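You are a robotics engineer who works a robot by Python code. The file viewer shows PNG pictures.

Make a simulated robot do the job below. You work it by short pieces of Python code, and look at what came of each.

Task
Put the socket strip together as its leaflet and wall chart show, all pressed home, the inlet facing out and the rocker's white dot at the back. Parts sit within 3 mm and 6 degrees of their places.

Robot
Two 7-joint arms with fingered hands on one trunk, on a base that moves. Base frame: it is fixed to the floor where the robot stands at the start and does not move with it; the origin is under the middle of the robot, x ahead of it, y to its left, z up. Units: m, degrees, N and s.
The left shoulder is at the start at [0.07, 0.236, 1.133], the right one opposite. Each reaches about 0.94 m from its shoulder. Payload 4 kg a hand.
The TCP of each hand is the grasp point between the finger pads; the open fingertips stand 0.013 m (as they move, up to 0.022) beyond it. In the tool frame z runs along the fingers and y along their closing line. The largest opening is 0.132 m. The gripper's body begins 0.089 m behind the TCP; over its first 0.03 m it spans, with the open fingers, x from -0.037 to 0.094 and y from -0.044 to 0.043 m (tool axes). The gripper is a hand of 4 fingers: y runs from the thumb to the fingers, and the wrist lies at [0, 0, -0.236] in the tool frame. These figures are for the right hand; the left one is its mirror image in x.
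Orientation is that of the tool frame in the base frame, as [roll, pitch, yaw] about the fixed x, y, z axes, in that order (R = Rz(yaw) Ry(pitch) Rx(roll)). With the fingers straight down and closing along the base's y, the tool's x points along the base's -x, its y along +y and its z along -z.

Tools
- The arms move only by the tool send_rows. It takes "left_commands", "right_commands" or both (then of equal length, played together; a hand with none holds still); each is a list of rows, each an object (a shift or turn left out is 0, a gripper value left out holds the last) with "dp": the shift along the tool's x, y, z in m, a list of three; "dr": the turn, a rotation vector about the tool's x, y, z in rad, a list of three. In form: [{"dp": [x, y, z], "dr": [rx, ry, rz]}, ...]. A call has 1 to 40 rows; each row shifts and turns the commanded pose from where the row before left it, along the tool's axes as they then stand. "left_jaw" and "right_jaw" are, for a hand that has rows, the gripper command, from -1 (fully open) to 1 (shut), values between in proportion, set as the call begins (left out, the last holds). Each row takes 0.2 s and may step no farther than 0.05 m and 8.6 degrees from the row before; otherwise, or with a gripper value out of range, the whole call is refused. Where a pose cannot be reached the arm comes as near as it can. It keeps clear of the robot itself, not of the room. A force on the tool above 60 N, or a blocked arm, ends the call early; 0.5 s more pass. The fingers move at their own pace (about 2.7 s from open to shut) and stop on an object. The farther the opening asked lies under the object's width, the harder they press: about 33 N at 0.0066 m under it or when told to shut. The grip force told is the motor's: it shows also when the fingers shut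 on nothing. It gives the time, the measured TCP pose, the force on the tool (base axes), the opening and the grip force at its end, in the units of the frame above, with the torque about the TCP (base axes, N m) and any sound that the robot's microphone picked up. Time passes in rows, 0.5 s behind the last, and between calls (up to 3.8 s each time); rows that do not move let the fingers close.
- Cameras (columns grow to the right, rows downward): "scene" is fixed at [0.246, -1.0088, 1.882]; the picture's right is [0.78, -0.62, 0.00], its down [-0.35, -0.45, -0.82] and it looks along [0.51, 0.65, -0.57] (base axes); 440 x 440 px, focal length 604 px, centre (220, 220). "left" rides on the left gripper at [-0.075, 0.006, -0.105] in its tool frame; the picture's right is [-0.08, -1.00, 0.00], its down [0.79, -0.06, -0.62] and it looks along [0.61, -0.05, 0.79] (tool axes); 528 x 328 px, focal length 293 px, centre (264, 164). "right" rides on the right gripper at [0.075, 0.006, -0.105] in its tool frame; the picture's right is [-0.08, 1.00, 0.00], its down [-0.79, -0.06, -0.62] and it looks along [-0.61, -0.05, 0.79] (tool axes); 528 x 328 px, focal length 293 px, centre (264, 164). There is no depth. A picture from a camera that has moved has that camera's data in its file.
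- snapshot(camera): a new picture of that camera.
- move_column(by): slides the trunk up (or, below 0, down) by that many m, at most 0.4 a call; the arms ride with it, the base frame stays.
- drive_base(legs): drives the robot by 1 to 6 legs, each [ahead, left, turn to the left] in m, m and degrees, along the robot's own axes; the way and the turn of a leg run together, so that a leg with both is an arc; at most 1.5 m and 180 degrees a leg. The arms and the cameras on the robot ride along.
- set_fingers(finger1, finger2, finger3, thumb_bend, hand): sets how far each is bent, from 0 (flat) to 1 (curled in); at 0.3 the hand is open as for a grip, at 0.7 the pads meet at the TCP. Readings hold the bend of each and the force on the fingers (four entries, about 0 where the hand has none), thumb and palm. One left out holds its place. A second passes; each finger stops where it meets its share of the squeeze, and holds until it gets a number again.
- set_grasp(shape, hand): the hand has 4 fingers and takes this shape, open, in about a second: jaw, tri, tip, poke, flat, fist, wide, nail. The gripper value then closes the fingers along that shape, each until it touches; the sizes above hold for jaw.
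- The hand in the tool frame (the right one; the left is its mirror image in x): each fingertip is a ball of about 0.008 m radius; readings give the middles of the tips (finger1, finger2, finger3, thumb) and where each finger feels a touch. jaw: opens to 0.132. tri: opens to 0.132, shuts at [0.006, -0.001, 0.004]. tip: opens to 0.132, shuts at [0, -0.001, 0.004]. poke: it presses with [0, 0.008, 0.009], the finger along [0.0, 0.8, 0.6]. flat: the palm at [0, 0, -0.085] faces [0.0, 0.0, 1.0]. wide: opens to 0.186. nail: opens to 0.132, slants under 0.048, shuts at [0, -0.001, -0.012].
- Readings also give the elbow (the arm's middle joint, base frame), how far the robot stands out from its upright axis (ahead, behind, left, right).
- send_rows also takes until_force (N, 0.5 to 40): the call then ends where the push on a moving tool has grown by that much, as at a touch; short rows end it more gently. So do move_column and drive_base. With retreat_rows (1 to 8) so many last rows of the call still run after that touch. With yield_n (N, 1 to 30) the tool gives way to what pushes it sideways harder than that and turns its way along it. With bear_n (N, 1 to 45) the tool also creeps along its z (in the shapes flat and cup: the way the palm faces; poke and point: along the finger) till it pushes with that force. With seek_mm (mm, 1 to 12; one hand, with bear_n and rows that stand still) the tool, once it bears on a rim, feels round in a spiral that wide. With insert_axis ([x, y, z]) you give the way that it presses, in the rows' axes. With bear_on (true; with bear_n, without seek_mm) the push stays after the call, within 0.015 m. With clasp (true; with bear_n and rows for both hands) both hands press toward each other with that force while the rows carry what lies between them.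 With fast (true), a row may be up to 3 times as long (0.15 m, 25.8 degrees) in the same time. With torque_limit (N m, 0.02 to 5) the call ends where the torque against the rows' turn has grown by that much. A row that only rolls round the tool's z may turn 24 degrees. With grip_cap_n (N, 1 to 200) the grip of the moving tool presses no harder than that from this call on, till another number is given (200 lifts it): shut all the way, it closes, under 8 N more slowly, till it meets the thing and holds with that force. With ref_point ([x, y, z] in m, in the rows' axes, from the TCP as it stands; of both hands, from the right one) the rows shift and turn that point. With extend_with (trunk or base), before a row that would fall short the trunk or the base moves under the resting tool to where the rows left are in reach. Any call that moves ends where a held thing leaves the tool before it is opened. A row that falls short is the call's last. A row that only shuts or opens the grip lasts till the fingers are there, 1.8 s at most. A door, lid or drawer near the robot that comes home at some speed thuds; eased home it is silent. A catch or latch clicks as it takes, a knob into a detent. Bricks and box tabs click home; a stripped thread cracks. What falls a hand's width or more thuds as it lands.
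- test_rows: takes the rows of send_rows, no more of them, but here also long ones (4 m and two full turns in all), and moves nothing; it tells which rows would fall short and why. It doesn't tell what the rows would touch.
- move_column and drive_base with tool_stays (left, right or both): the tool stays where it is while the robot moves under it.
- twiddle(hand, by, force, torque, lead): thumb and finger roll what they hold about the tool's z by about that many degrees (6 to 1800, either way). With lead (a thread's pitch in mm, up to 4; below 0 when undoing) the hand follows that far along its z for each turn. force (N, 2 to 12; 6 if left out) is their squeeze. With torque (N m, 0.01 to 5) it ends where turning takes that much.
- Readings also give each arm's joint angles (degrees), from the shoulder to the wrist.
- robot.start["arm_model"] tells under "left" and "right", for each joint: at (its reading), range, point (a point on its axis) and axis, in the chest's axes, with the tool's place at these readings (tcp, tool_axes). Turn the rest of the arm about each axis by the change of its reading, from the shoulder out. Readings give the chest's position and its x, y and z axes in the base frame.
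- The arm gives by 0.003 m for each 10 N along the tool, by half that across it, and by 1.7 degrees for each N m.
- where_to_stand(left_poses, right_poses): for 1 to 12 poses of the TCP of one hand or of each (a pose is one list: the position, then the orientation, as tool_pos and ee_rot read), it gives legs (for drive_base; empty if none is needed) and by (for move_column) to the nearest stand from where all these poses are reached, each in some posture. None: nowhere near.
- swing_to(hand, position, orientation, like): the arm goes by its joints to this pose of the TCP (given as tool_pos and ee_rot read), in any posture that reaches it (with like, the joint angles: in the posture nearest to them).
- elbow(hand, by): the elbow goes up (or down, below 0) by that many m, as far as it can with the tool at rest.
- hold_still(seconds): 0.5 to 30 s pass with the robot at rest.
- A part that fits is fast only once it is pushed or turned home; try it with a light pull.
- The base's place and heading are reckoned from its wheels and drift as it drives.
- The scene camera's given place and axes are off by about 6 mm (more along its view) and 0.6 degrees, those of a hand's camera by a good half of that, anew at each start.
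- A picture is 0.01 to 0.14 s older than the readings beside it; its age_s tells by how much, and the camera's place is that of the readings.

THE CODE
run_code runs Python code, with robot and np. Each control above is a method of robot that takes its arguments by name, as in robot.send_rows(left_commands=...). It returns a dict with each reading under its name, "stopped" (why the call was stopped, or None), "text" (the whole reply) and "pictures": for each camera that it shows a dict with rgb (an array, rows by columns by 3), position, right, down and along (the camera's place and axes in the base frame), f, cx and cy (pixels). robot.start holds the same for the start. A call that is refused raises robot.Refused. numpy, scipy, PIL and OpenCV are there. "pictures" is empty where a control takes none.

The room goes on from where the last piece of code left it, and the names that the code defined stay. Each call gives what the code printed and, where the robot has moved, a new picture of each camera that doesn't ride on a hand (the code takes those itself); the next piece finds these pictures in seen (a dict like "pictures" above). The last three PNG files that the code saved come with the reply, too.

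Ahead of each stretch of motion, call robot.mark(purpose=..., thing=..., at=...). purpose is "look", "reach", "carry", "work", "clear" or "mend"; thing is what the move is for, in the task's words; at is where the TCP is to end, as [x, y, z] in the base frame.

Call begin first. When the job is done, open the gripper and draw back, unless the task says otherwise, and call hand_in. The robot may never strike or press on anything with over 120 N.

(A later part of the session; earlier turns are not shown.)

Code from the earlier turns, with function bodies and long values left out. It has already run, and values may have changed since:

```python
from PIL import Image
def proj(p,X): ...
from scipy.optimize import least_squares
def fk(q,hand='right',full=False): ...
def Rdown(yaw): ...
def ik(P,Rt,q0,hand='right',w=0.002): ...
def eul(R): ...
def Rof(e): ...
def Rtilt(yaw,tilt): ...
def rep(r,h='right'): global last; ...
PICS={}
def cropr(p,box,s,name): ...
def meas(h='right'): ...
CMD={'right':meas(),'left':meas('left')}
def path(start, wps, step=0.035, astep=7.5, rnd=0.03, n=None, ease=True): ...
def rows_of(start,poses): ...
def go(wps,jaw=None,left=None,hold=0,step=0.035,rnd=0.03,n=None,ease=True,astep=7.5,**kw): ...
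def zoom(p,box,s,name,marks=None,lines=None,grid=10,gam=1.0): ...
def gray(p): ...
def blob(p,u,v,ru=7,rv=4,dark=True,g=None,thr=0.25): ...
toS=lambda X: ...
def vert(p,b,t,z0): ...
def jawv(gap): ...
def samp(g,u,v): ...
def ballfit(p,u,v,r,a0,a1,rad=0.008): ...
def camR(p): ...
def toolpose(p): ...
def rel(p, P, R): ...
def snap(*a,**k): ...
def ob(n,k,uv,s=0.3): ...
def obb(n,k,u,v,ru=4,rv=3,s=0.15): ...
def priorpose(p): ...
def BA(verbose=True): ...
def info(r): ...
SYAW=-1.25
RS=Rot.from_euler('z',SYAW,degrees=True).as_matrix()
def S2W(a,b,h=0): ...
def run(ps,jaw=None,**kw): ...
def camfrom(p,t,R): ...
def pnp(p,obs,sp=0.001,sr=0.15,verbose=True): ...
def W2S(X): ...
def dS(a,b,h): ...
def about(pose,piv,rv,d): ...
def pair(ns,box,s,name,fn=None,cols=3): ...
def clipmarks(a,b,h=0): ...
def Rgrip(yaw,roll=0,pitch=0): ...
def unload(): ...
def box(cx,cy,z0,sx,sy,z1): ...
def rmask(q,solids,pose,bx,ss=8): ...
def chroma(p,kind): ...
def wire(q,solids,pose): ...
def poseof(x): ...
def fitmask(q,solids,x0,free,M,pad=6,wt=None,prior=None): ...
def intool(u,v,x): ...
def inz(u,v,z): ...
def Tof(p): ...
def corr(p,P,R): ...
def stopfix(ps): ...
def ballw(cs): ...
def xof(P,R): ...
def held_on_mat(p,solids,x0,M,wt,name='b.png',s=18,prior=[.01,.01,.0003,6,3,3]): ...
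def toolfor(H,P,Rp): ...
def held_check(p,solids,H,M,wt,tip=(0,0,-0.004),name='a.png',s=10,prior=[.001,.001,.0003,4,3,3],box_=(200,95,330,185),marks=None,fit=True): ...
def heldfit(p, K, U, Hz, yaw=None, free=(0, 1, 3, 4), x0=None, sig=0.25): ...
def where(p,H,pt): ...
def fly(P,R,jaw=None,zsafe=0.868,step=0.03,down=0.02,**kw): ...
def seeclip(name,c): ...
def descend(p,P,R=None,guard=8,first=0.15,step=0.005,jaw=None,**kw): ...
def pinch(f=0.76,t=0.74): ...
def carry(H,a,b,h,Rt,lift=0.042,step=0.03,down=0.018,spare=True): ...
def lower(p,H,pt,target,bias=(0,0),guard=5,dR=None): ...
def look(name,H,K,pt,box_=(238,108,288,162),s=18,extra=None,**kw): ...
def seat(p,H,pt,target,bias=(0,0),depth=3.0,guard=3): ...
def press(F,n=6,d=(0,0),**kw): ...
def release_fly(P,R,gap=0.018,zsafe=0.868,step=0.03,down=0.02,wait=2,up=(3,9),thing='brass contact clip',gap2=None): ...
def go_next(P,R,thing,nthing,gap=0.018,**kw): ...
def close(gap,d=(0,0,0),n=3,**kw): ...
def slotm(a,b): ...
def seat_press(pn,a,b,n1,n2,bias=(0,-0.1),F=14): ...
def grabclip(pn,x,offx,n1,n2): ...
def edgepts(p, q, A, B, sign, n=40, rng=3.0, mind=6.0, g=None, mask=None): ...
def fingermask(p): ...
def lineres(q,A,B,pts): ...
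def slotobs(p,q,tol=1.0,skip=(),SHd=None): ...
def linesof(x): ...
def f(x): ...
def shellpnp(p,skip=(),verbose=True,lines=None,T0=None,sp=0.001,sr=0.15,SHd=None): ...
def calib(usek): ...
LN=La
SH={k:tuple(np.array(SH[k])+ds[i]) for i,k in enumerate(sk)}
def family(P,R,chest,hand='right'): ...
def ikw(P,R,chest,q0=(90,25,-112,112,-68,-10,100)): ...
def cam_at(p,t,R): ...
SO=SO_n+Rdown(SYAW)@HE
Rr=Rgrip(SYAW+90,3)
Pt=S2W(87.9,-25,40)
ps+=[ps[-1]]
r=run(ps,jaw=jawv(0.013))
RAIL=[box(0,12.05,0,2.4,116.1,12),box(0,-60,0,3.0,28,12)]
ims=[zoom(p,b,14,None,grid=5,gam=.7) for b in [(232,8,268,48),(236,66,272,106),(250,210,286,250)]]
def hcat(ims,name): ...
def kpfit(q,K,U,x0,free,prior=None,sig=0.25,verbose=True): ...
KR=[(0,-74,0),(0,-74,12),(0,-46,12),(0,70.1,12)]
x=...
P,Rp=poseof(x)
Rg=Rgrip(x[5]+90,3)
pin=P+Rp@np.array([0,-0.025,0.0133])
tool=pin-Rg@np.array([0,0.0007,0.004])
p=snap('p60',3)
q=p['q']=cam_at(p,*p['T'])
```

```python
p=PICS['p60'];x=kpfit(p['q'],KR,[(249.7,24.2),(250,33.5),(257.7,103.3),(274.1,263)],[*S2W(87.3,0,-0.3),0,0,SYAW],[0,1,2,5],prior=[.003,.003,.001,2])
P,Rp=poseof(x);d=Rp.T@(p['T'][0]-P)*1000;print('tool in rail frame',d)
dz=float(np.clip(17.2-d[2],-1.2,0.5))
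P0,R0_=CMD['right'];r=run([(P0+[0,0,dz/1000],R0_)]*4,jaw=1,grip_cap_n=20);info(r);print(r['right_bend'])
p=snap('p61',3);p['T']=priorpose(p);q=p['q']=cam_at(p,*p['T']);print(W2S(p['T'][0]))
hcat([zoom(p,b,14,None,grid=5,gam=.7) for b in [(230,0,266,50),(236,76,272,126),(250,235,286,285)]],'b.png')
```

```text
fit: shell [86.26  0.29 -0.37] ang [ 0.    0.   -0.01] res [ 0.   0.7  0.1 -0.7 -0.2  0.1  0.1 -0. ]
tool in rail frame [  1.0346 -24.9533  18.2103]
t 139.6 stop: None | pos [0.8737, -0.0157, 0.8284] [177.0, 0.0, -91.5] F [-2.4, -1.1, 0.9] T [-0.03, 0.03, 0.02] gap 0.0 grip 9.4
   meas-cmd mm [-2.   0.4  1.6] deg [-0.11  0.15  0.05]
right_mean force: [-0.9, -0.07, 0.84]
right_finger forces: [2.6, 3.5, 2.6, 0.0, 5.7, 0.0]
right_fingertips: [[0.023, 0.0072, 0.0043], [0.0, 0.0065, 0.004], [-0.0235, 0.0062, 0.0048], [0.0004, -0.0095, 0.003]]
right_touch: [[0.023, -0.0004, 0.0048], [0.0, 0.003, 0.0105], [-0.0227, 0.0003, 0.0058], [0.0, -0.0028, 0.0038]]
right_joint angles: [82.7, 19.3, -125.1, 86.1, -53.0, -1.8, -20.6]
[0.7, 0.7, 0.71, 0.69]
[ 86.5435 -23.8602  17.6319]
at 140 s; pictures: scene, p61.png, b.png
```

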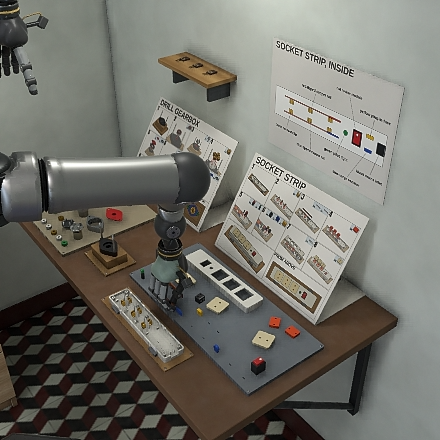

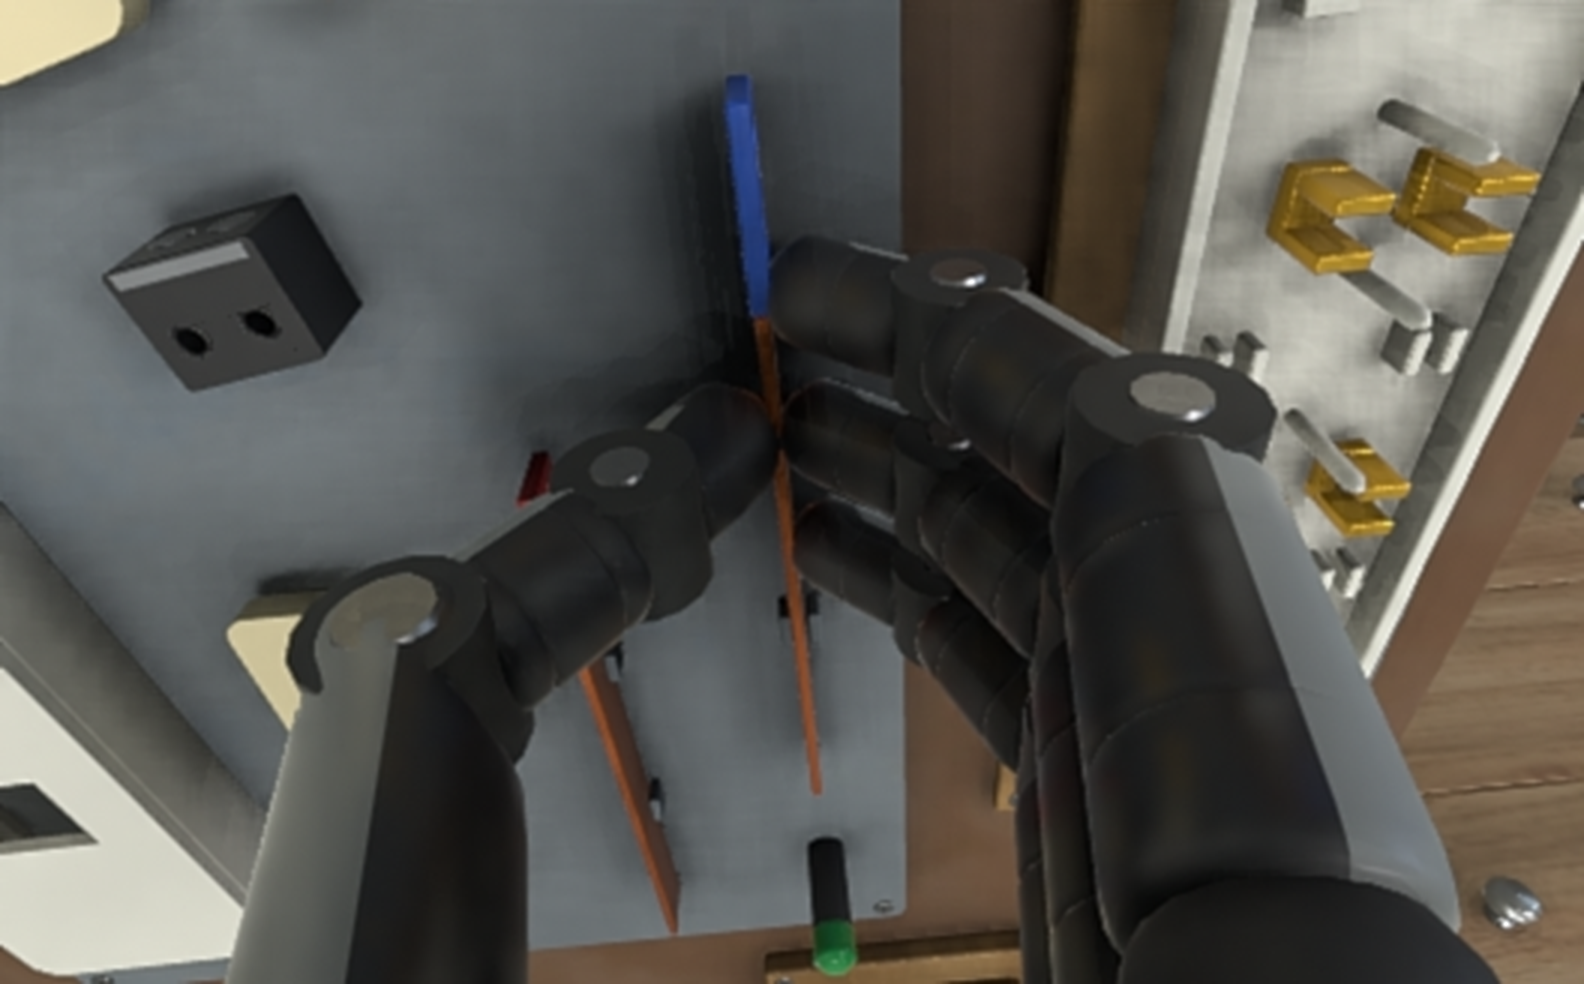

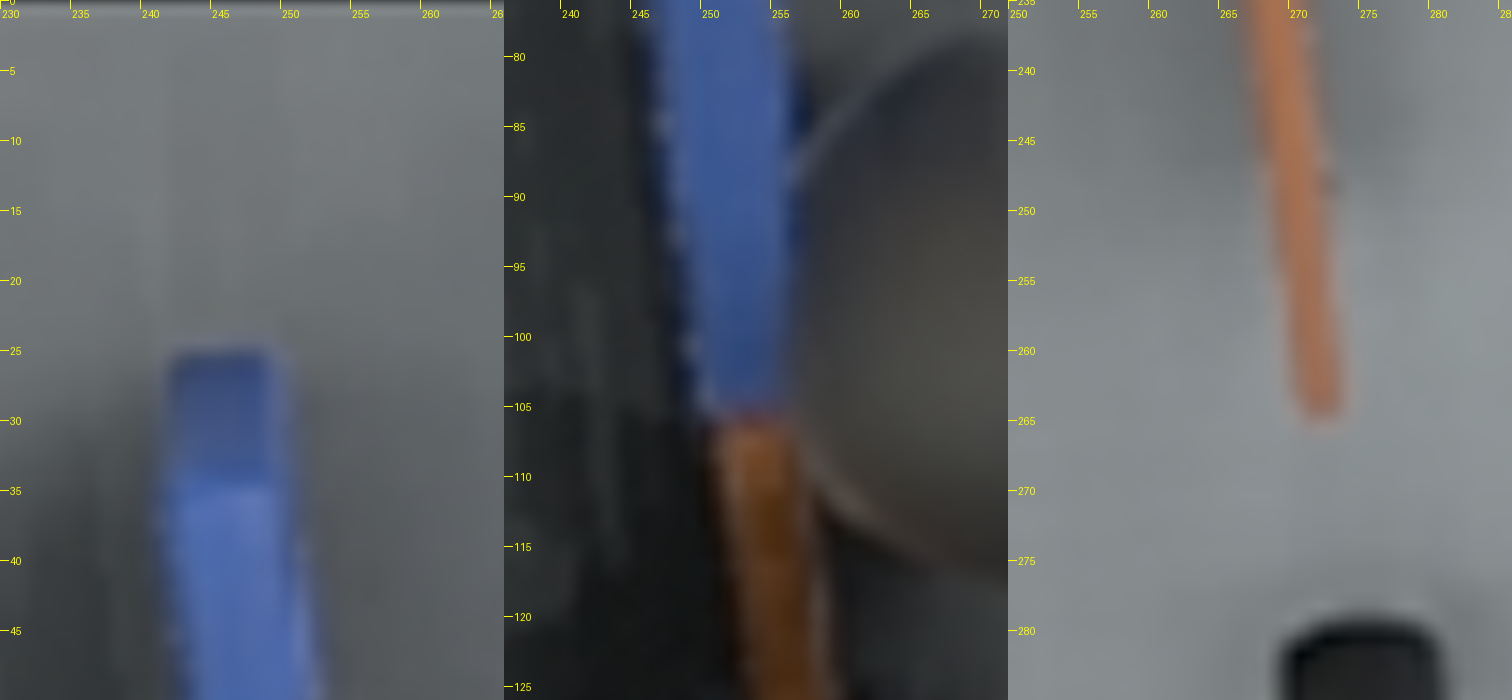

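```python
robot.mark(purpose='carry',thing='blue-tipped copper rail',at=list(S2W(-15.5,-25,21)))
P0,R0_=CMD['right'];r=run([(P0+[0,0,h/1000],R0_) for h in (2,5,9,12)]);info(r);print(r['right_bend'])
p=snap('p62',3);p['T']=priorpose(p);q=p['q']=cam_at(p,*p['T']);print(W2S(p['T'][0]))
hcat([zoom(p,b,14,None,grid=5,gam=.7) for b in [(230,0,266,50),(236,76,272,126),(250,235,286,285)]],'b.png')
```

```text
t 140.9 stop: None | pos [0.875, -0.0152, 0.8391] [177.1, 0.2, -91.6] F [-0.2, -0.2, -0.4] T [-0.01, 0.01, 0.03] gap 0.0 grip 19.2
   meas-cmd mm [-0.7  0.9  0.3] deg [ 0.08  0.04 -0.05]
right_finger forces: [5.9, 4.3, 5.9, 0.1, 16.1, 0.1]
right_fingertips: [[0.0233, 0.0063, 0.0056], [0.0, 0.0049, 0.0047], [-0.0235, 0.0062, 0.0048], [0.0002, -0.0096, 0.0023]]
right_touch: [[0.0232, 0.0007, 0.0055], [0.0007, -0.0001, 0.0045], [-0.0229, 0.0, 0.0047], [0.0001, -0.0023, 0.0041]]
right_joint angles: [83.9, 19.9, -124.5, 87.6, -54.1, -1.7, -19.9]
[0.71, 0.71, 0.71, 0.7]
[ 88.0262 -23.2347  28.4922]
at 141 s; pictures: scene, p62.png, b.png
```

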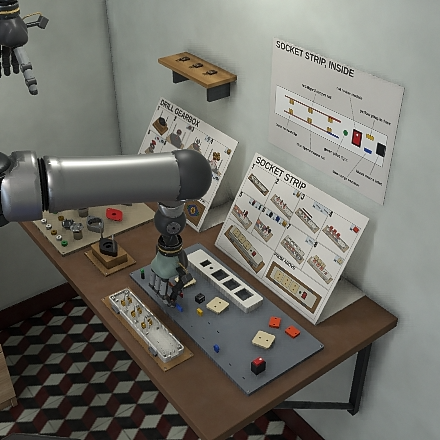

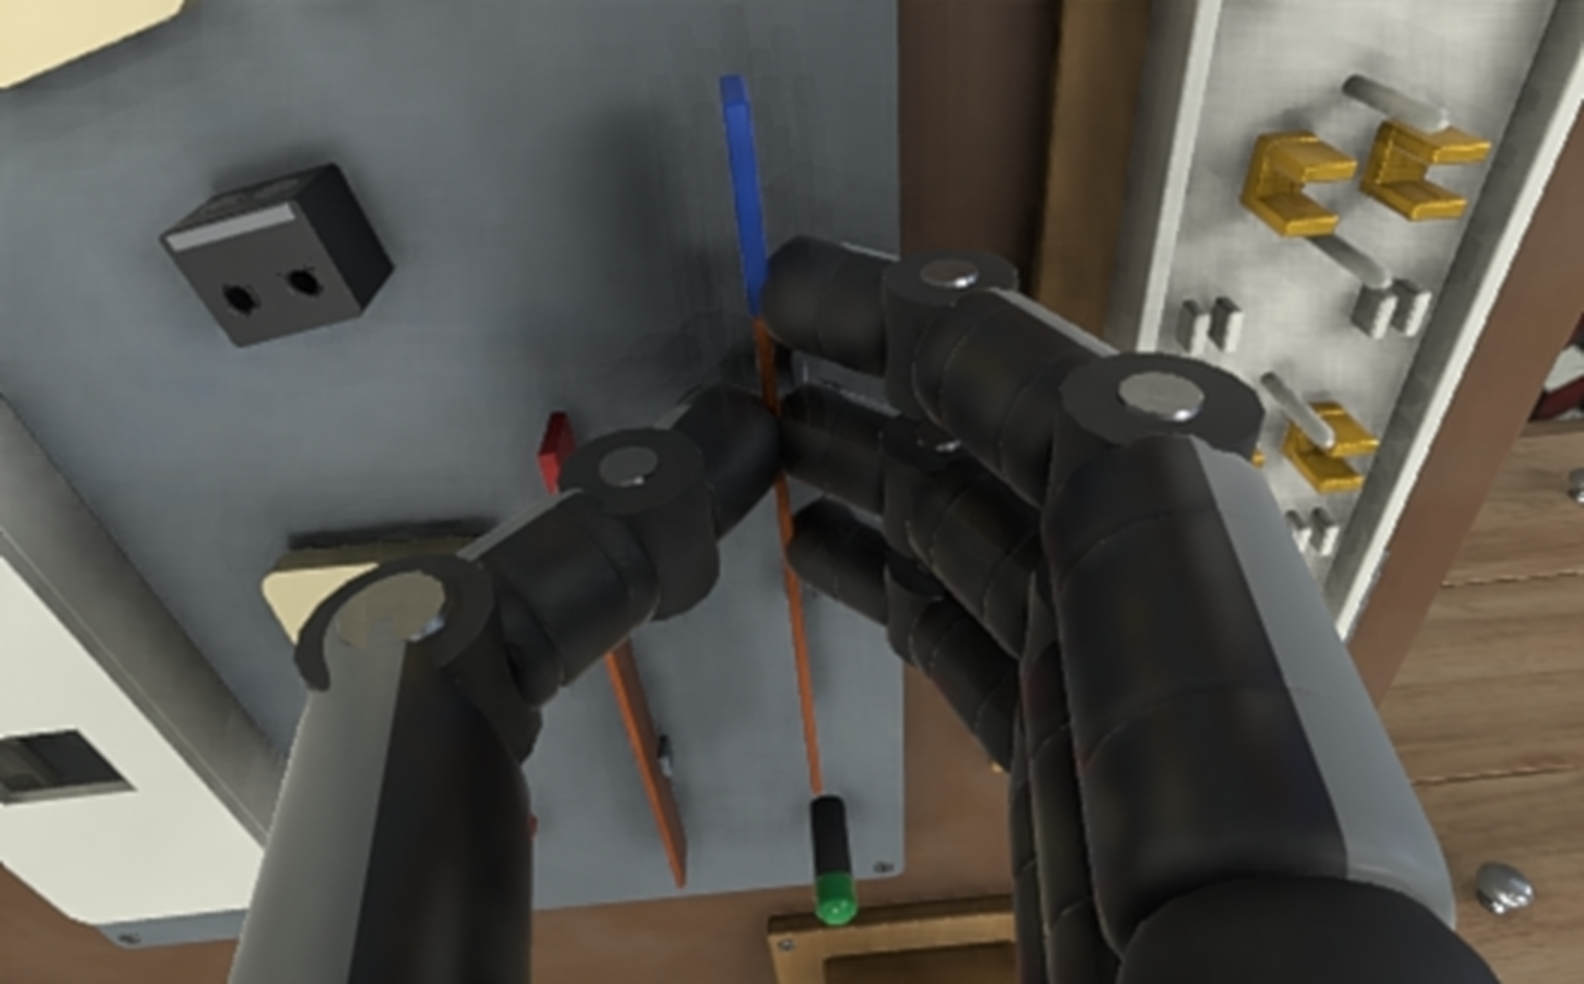

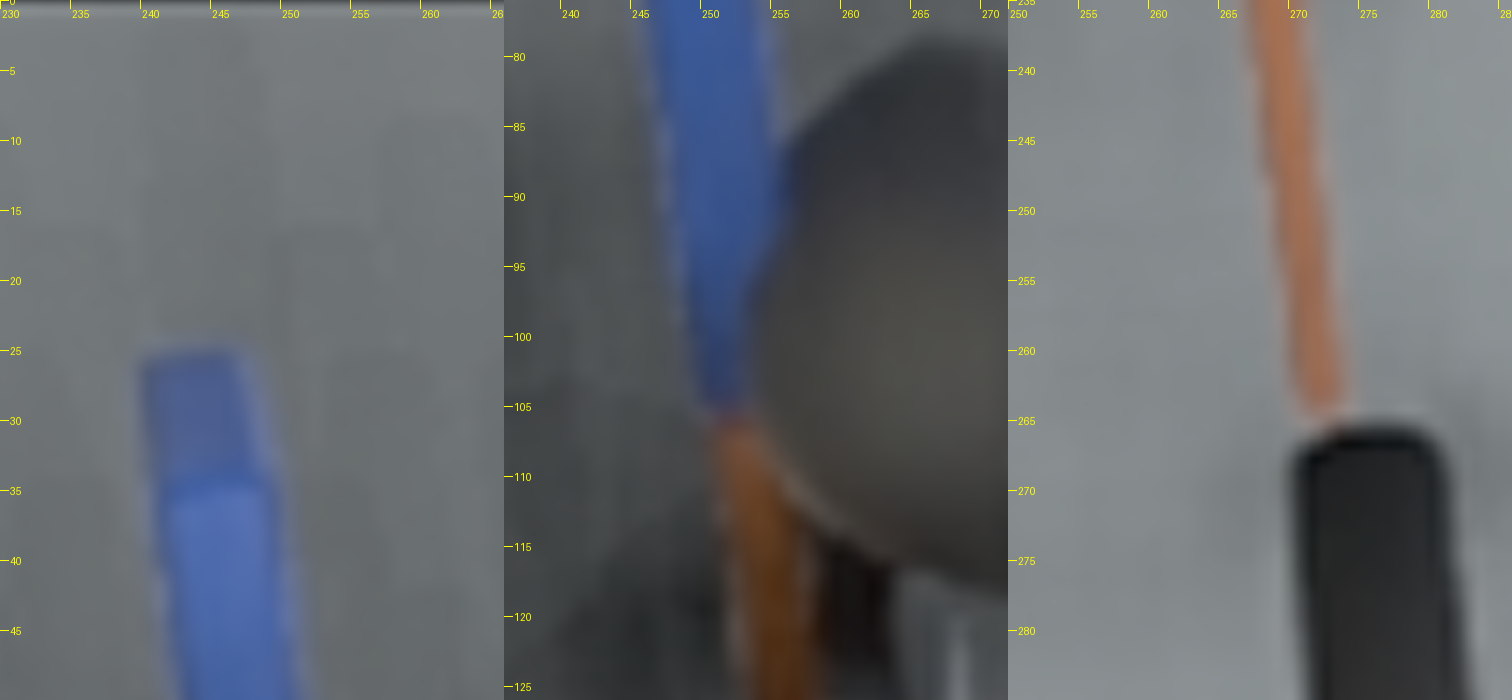

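```python
p=PICS['p62'];t,R=p['T']
x=kpfit(p['q'],KR,[(243.4,25.3),(245.3,34.8),(253.2,105.7),(272.3,265.2)],[*S2W(87.3,1,11),0,0,SYAW],[0,1,2,3,4,5],prior=[.003,.003,.002,1,6,2])
P,Rp=poseof(x);H=(R.T@(P-t),R.T@Rp);print('tool in rail frame',Rp.T@(t-P)*1000)
Pt,Rt=toolfor(H,S2W(-15.5,0,20),RS);print((eul(Rt)).round(2))
# keep at most part of the roll correction
P0,R0_=CMD['right'];c=corr(p,Pt,Rt)
ps=path(CMD['right'],[((P0[0],P0[1],c[0][2]+0.016),R0_),(c[0]+[0,0,0.016],c[1]),c],step=0.025,rnd=0.013);ps+=[ps[-1]]
r=run(ps);info(r)
p=snap('p63',show=False);p['T']=priorpose(p);q=p['q']=cam_at(p,*p['T']);t,R=p['T']
zoom(p,(0,0,528,328),3,'a.png',lines=[proj(q,np.array([S2W(*a),S2W(*b)])) for k,(a,b,s) in LN.items() if k!='matTop']+wire(q,RAIL,(t+R@H[0],R@H[1])),marks=[proj(q,S2W(*v)) for v in SH.values()],grid=20)
print(where(p,H,(0,0,0)))
```

```text
fit: shell [89.22  1.1  12.75] ang [-0.61 -2.88  0.1 ] res [ 0.1  0.5 -0.3 -0.6  0.3  0.3 -0.1 -0.1]
tool in rail frame [ -0.4394 -24.502   15.5287]
[174.21   0.75 -91.64]
t 143.1 stop: None | pos [0.7715, -0.016, 0.847] [174.4, 0.7, -91.6] F [-0.2, -0.9, 0.3] T [-0.04, -0.03, -0.01] gap 0.0 grip 20.0
   meas-cmd mm [-0.2 -0.9  1.1] deg [-0.01 -0.14  0.05]
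right_finger forces: [6.7, 4.6, 6.9, 0.1, 18.0, 0.0]
right_fingertips: [[0.0231, 0.0056, 0.0065], [0.0, 0.0049, 0.0047], [-0.0225, 0.0057, 0.0061], [0.0002, -0.0096, 0.0023]]
right_touch: [[0.0229, 0.0002, 0.0052], [0.0009, -0.0002, 0.004], [-0.0229, -0.0002, 0.0055], [-0.0004, -0.0024, 0.0039]]
right_joint angles: [82.4, 25.8, -123.5, 106.2, -56.1, -10.7, -10.6]
[-14.8034  -1.2619  20.2882]
at 143 s; pictures: scene, a.png
```

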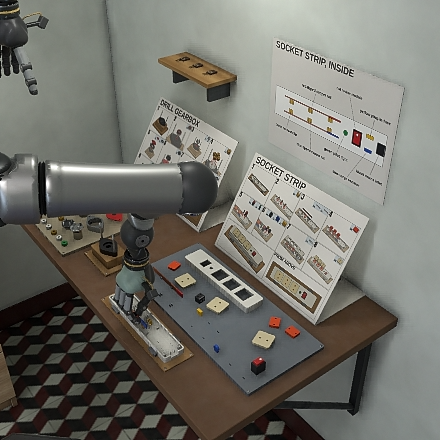

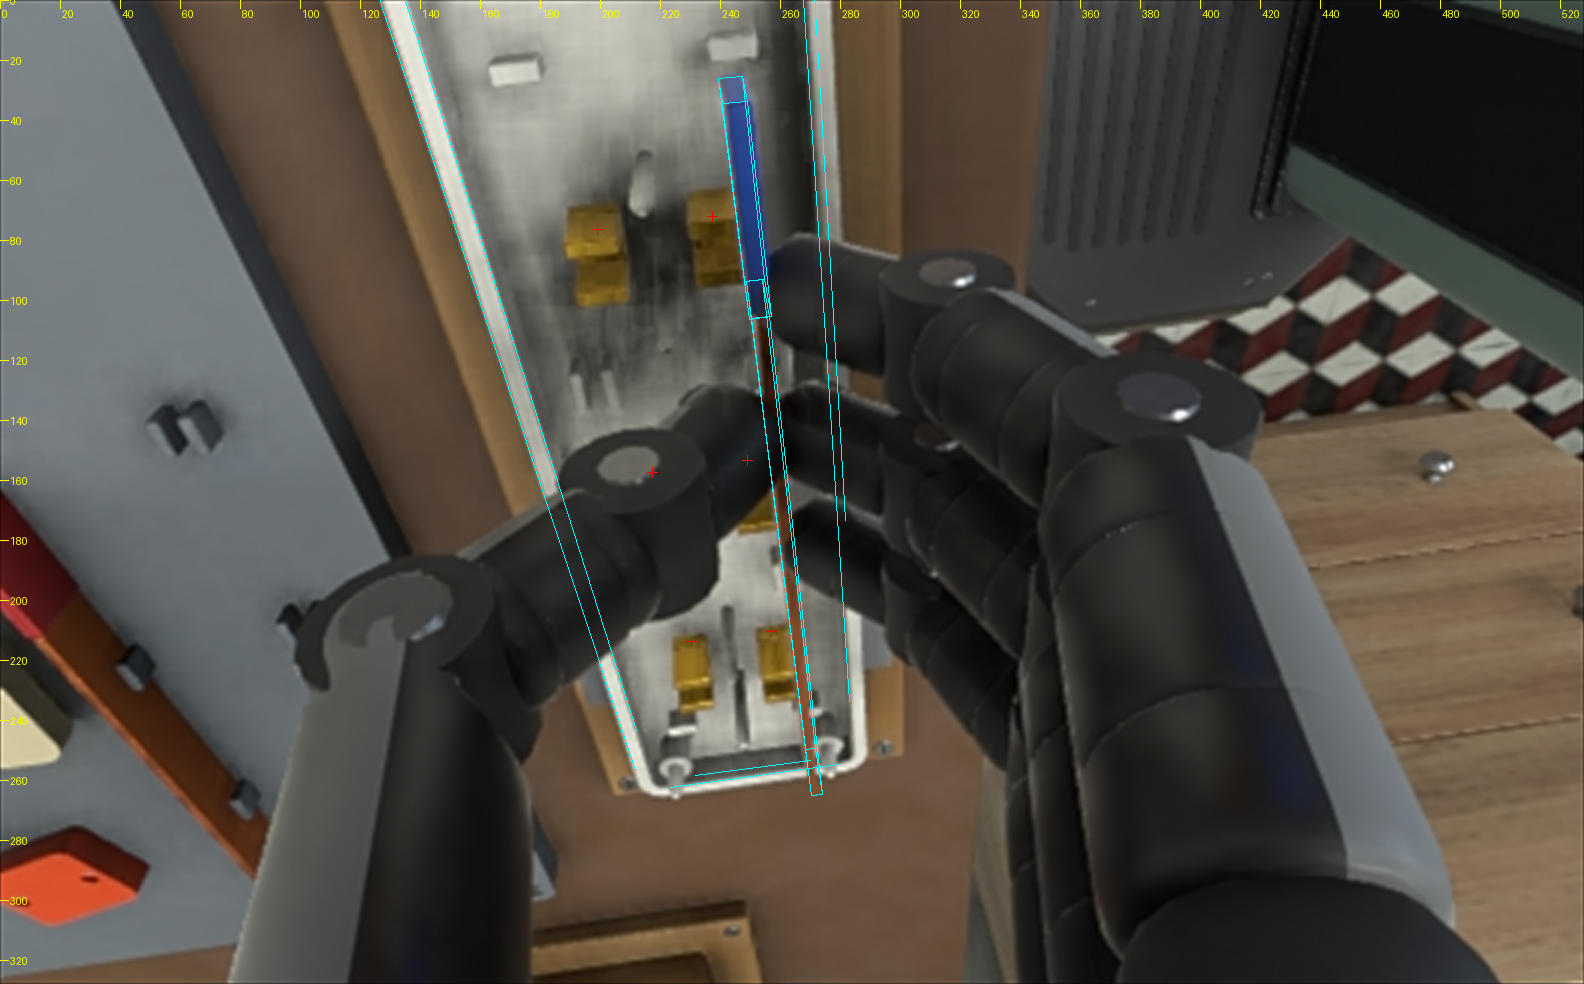

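```python
def tile(p,X,r=12,s=12):
    u,v=proj(p['q'],X);return zoom(p,(int(u)-r,int(v)-r,int(u)+r,int(v)+r),s,None,grid=5,marks=[(u,v)])
def sheet(ims,name,cols):
    w,h=ims[0].size;im=Image.new('RGB',(w*cols,h*((len(ims)-1)//cols+1)))
    for i,a in enumerate(ims): im.paste(a,(w*(i%cols),h*(i//cols)))
    im.save(name)
def wbox(a,b,sx,sy,h0,h1): return box(a,b,h0,sx,sy,h1)
ims=[]
for n,a,b in [('p42',-15.5,-76.3),('p42',15.5,-76.3),('p22',-15.5,-76.3),('p22',15.5,-76.3),('p58',-15.5,-76.3),('p55',-15.5,72),('p55',15.5,72),('p49',-15.5,72),('p42',-15.5,72),('p42',15.5,72)]:
    p=PICS[n];q=p['q'];u,v=proj(q,S2W(a,b,4));r=13
    ims.append(zoom(p,(int(u)-r,int(v)-r,int(u)+r,int(v)+r),13,None,grid=5,lines=wire(q,[wbox(a,b,7,2.8,0,6)],(SO,RS))))
sheet(ims,'a.png',5)
p=PICS['p63'];hcat([zoom(p,(155,0,290,45),10,None,grid=10,gam=.9)],'b.png');zoom(p,(200,200,305,275),12,'c.png',gam=.9)
```

```text
at 143 s; pictures: a.png, b.png, c.png
```

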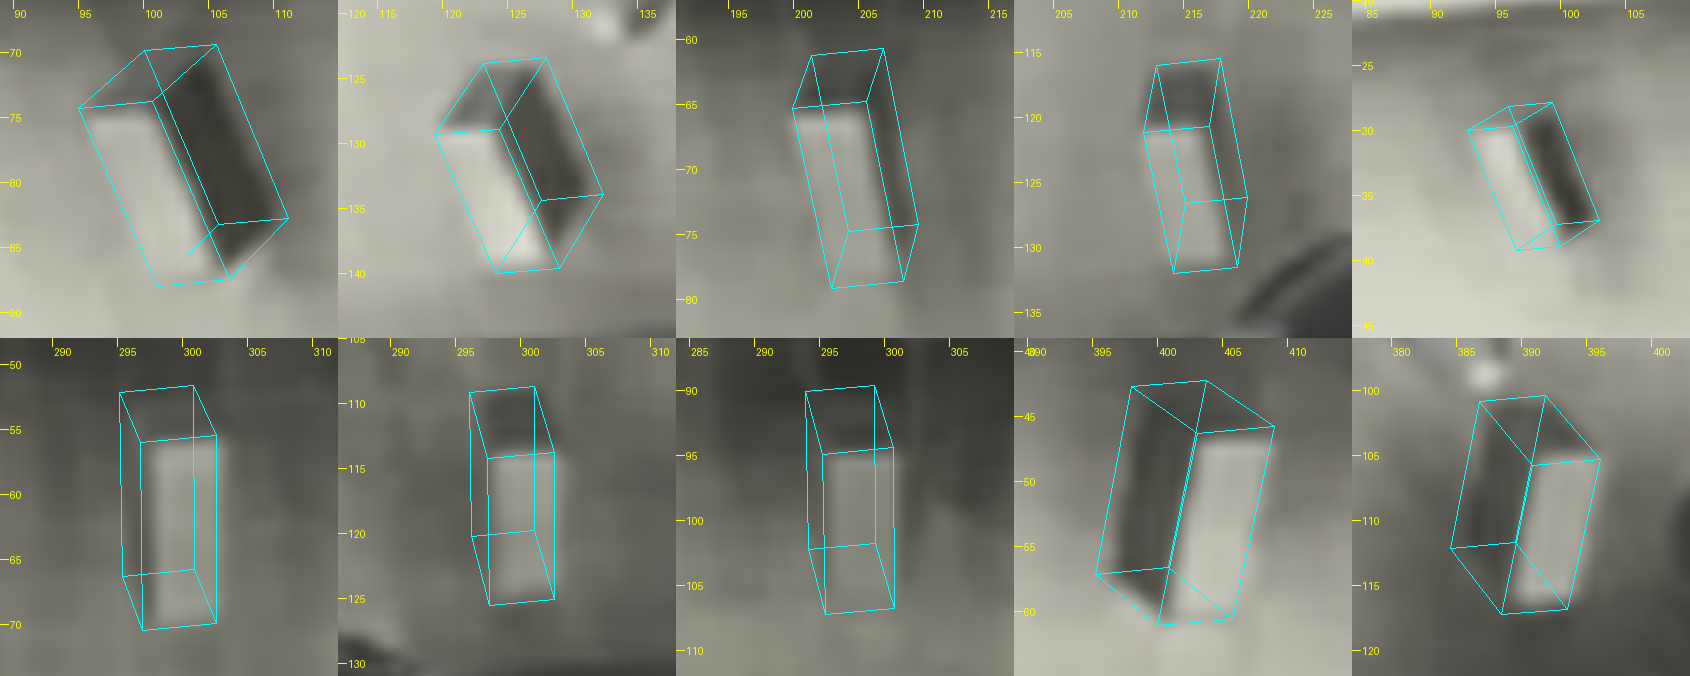

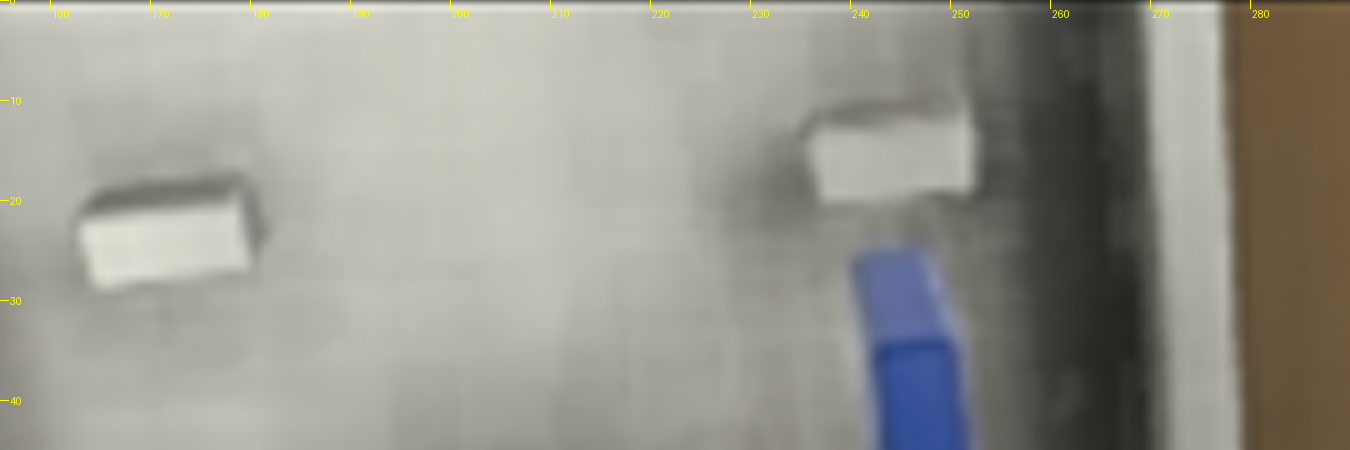

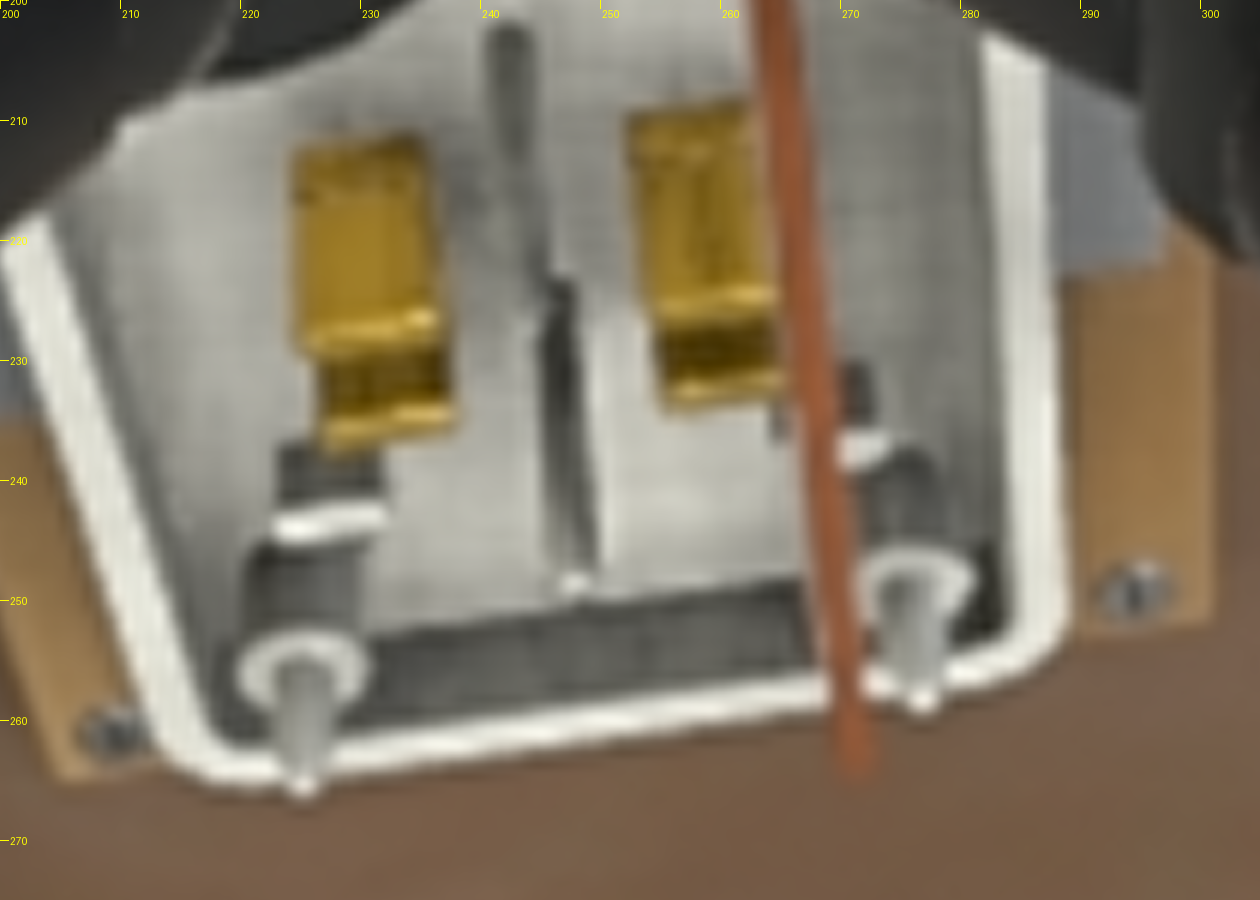

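```python
p=PICS['p63'];print(p.keys());print(list(PICS)[-10:])
zoom(p,(0,0,528,328),2.5,'a.png',gam=.8,grid=20)
print(H, KR, CMD['right'][0], eul(CMD['right'][1]), meas())
print(RAIL)
print(SH.keys() if hasattr(SH,'keys') else SH, LN)
```

```text
dict_keys(['position', 'right', 'down', 'along', 'f', 'cx', 'cy', 'age_s', 'rgb', 'f32', 'noise', 'tp', 'tR', 'tips', 'cmd', 'T', 'q'])
['p54', 'p55', 'p56', 'p57', 'p58', 'p59', 'p60', 'p61', 'p62', 'p63']
(array([-0.0243, -0.0019,  0.0157]), array([[-0.0067, -0.9999, -0.013 ],
       [-0.9949,  0.0054,  0.1009],
       [-0.1008,  0.0137, -0.9948]])) [(0, -74, 0), (0, -74, 12), (0, -46, 12), (0, 70.1, 12)] [ 0.7717 -0.0151  0.8459] [174.2617   0.7096 -91.65  ] (array([ 0.7715, -0.016 ,  0.847 ]), array([[-0.0279, -0.9949, -0.0972],
       [-0.9995,  0.0266,  0.0149],
       [-0.0122,  0.0976, -0.9952]]))
[array([[-0.0012, -0.046 ,  0.    ],
       [-0.0012, -0.046 ,  0.012 ],
       [-0.0012,  0.0701,  0.    ],
       [-0.0012,  0.0701,  0.012 ],
       [ 0.0012, -0.046 ,  0.    ],
       [ 0.0012, -0.046 ,  0.012 ],
       [ 0.0012,  0.0701,  0.    ],
       [ 0.0012,  0.0701,  0.012 ]]), array([[-0.0015, -0.074 ,  0.    ],
       [-0.0015, -0.074 ,  0.012 ],
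       [-0.0015, -0.046 ,  0.    ],
       [-0.0015, -0.046 ,  0.012 ],
       [ 0.0015, -0.074 ,  0.    ],
       [ 0.0015, -0.074 ,  0.012 ],
       [ 0.0015, -0.046 ,  0.    ],
       [ 0.0015, -0.046 ,  0.012 ]])]
dict_keys(['varA', 'varB', 'rkF', 'rkB', 'fuA', 'fuB', 'plF', 'plB', 's3F', 's3B', 's2F', 's2B', 's1F', 's1B']) {'backOut': (array([  29.052 , -165.    ,    8.2501]), array([28.9545, 85.    ,  8.2501]), -1), 'backIn': (array([  26.0085, -150.    ,    7.863 ]), array([25.9073, 70.    ,  7.863 ]), 1), 'frontIn': (array([ -25.9144, -150.    ,    7.6099]), array([-25.992 ,  70.    ,   7.6099]), -1), 'frontBot': (array([ -29.0755, -105.    ,   -7.1127]), array([-29.0333,  25.    ,  -7.1127]), 1), 'matTop': (array([  67.1445, -250.    ,   -1.7667]), array([ 66.4513, 150.    ,  -1.7667]), 1), 'endOutL': (array([-22.    ,  95.2957,   7.5074]), array([22.    , 95.3412,  7.5074]), 1), 'endInL': (array([-15.    ,  92.4309,   7.0727]), array([15.    , 92.388 ,  7.0727]), -1)}
at 143 s; pictures: a.png
```

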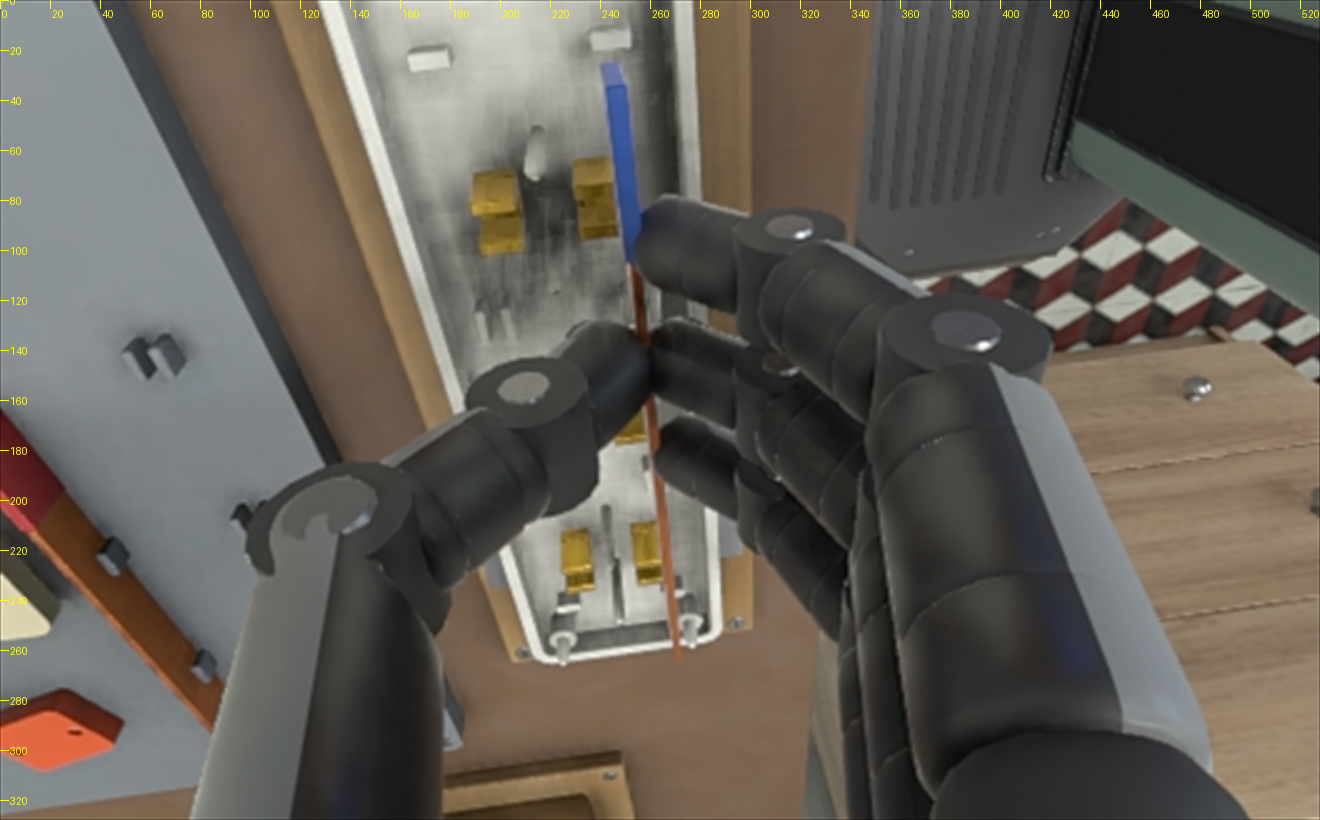

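```python
p=PICS['p63']
q=shellpnp(p)
print('tool',W2S(p['T'][0]).round(2),(eul(p['T'][1]@np.diag([-1.,1,-1]))-[0,0,SYAW]).round(2))
def boxlines(q,c,sz):
    c=np.array(c,float);L=[]
    import itertools
    V={s:proj(q,S2W(*(c+np.array([s[0]*sz[0]/2,s[1]*sz[1]/2,s[2]*sz[2]])))) for s in itertools.product((-1,1),(-1,1),(0,1))}
    for a in V:
        for b in V:
            if sum(x!=y for x,y in zip(a,b))==1 and a<b: L.append([V[a],V[b]])
    return L
L=[]
for sx in(-1,1):
    L+=boxlines(q,(sx*15.5,-76.4,0),(7,2.5,6))+boxlines(q,(sx*15.5,72.3,0),(7,2.5,6))
for k,(a,b,s_) in LN.items(): L.append([proj(q,S2W(*(a+(b-a)*t))) for t in np.linspace(0.3,1,10)])
hcat([zoom(p,(150,0,290,110),6,None,lines=L,gam=.8),zoom(p,(195,200,300,290),7,None,lines=L,gam=.8)],'a.png')
hcat([zoom(p,(230,5,265,50),16,None,gam=.8,grid=5),zoom(p,(255,225,290,275),14,None,gam=.8,grid=5)],'b.png')
```

```text
loc: slots [] edges {'backOut': 23, 'backIn': 20, 'frontIn': 6, 'matTop': 13, 'endOutL': 8, 'endInL': 8} med res 0.25 corr [ 0.54 -0.56 -1.73 -0.1   0.09  0.16]
tool [-14.69 -26.32  34.07] [ 5.73 -0.68 89.86]
at 143 s; pictures: a.png, b.png
```

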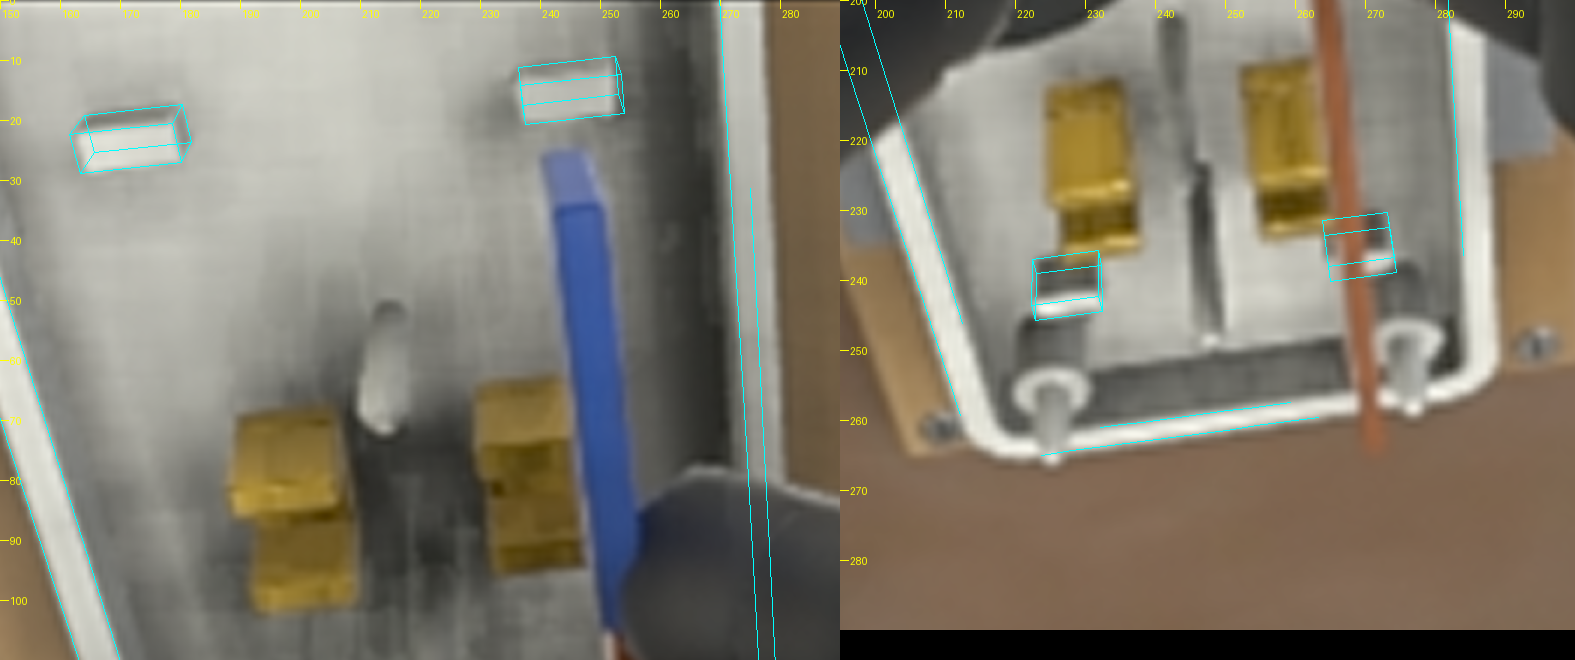

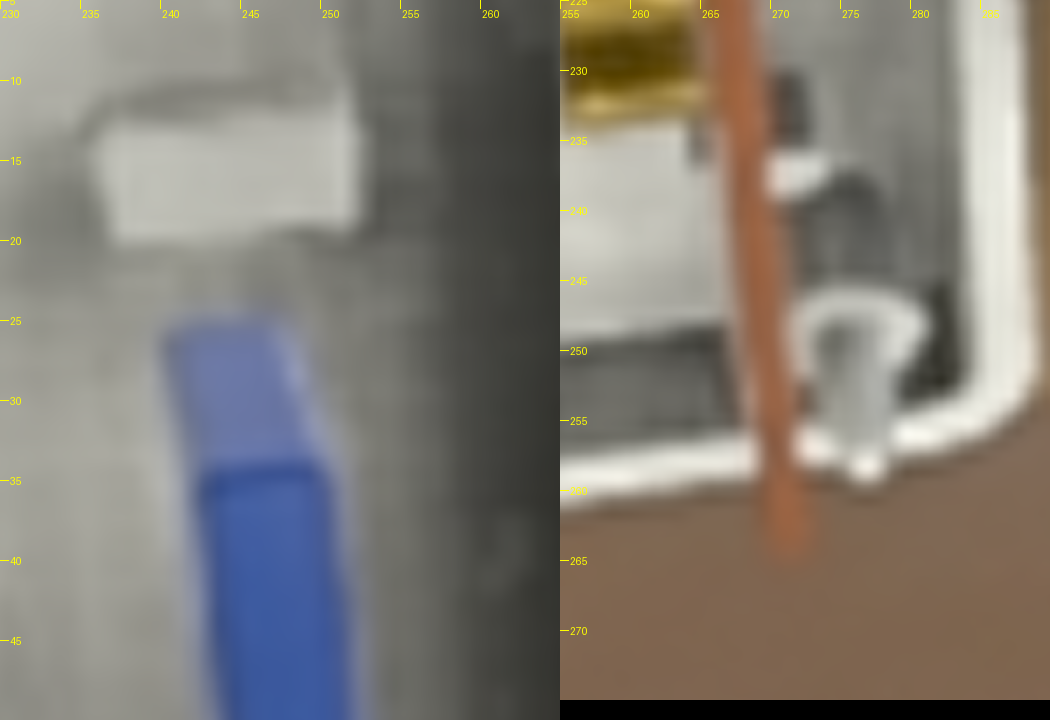

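```python
p1=PICS['p61'];print('T' in p1, p1['tp'],eul(p1['tR']))
t1,R1=Tof(p1);q1=p1['q'] if 'q' in p1 else cam_at(p1,t1,R1)
print(W2S(t1),eul(R1@np.diag([-1.,1,-1]))-[0,0,SYAW])
U61=[(245.5,25.2),(246,34.8),(253.5,105.7),(272.2,265)]
P_,R_=t1+R1@H[0],R1@H[1];x0=xof(P_,R_);print(W2S(P_),x0[3:])
x0[4]=0;x0[3]=0
for z in (-0.3,0,1,2):
    x0[2]=SO[2]+z/1000
    x=kpfit(q1,KR,U61,x0,[0,1,4,5]);
p=PICS['p63'];t,R=p['T'];q=p['q']
U63=[(243.6,25),(246.3,34.5),(253.0,105.5),(271.4,264.8)]
zoom(p,(240,90,270,120),16,'a.png',gam=.8,grid=5,marks=U63)
x0=xof(t+R@H[0],R@H[1]);print(W2S(x0[:3]),x0[3:]-[0,0,SYAW])
x=kpfit(q,KR,U63,x0,range(6))
```

```text
True [ 0.8737 -0.0157  0.8284] [177.    0.  -91.5]
[ 86.5435 -23.8602  17.6319] [ 3.0151 -0.0861 89.7244]
[87.7014  0.458   1.8533] [-0.68   -2.7704 -1.1427]
fit: shell [87.1   1.46 -0.3 ] ang [ 0.   -0.02 -0.02] res [ 0.1  1.3 -0.3 -0.3  0.3 -0.8 -0.2 -0.9]
fit: shell [87.1   1.36  0.  ] ang [ 0.   -0.02 -0.02] res [ 0.1  1.2 -0.3 -0.4  0.3 -0.7 -0.2 -0.6]
fit: shell [87.08  1.02  1.  ] ang [ 0.   -0.03 -0.03] res [ 0.1  0.9 -0.3 -0.7  0.3 -0.4 -0.1  0.4]
fit: shell [87.06  0.69  2.  ] ang [ 0.   -0.05 -0.03] res [ 0.1  0.6 -0.3 -1.   0.4 -0.   0.   1.5]
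[-14.3409  -1.8361  18.5149] [-0.0636 -0.0563  0.2504]
fit: shell [-13.96  -1.98  18.42] ang [-0.25 -0.94 -0.11] res [ 0.1  0.5 -0.5 -0.6  0.7  0.3 -0.2 -0.1]
at 143 s; pictures: a.png
```

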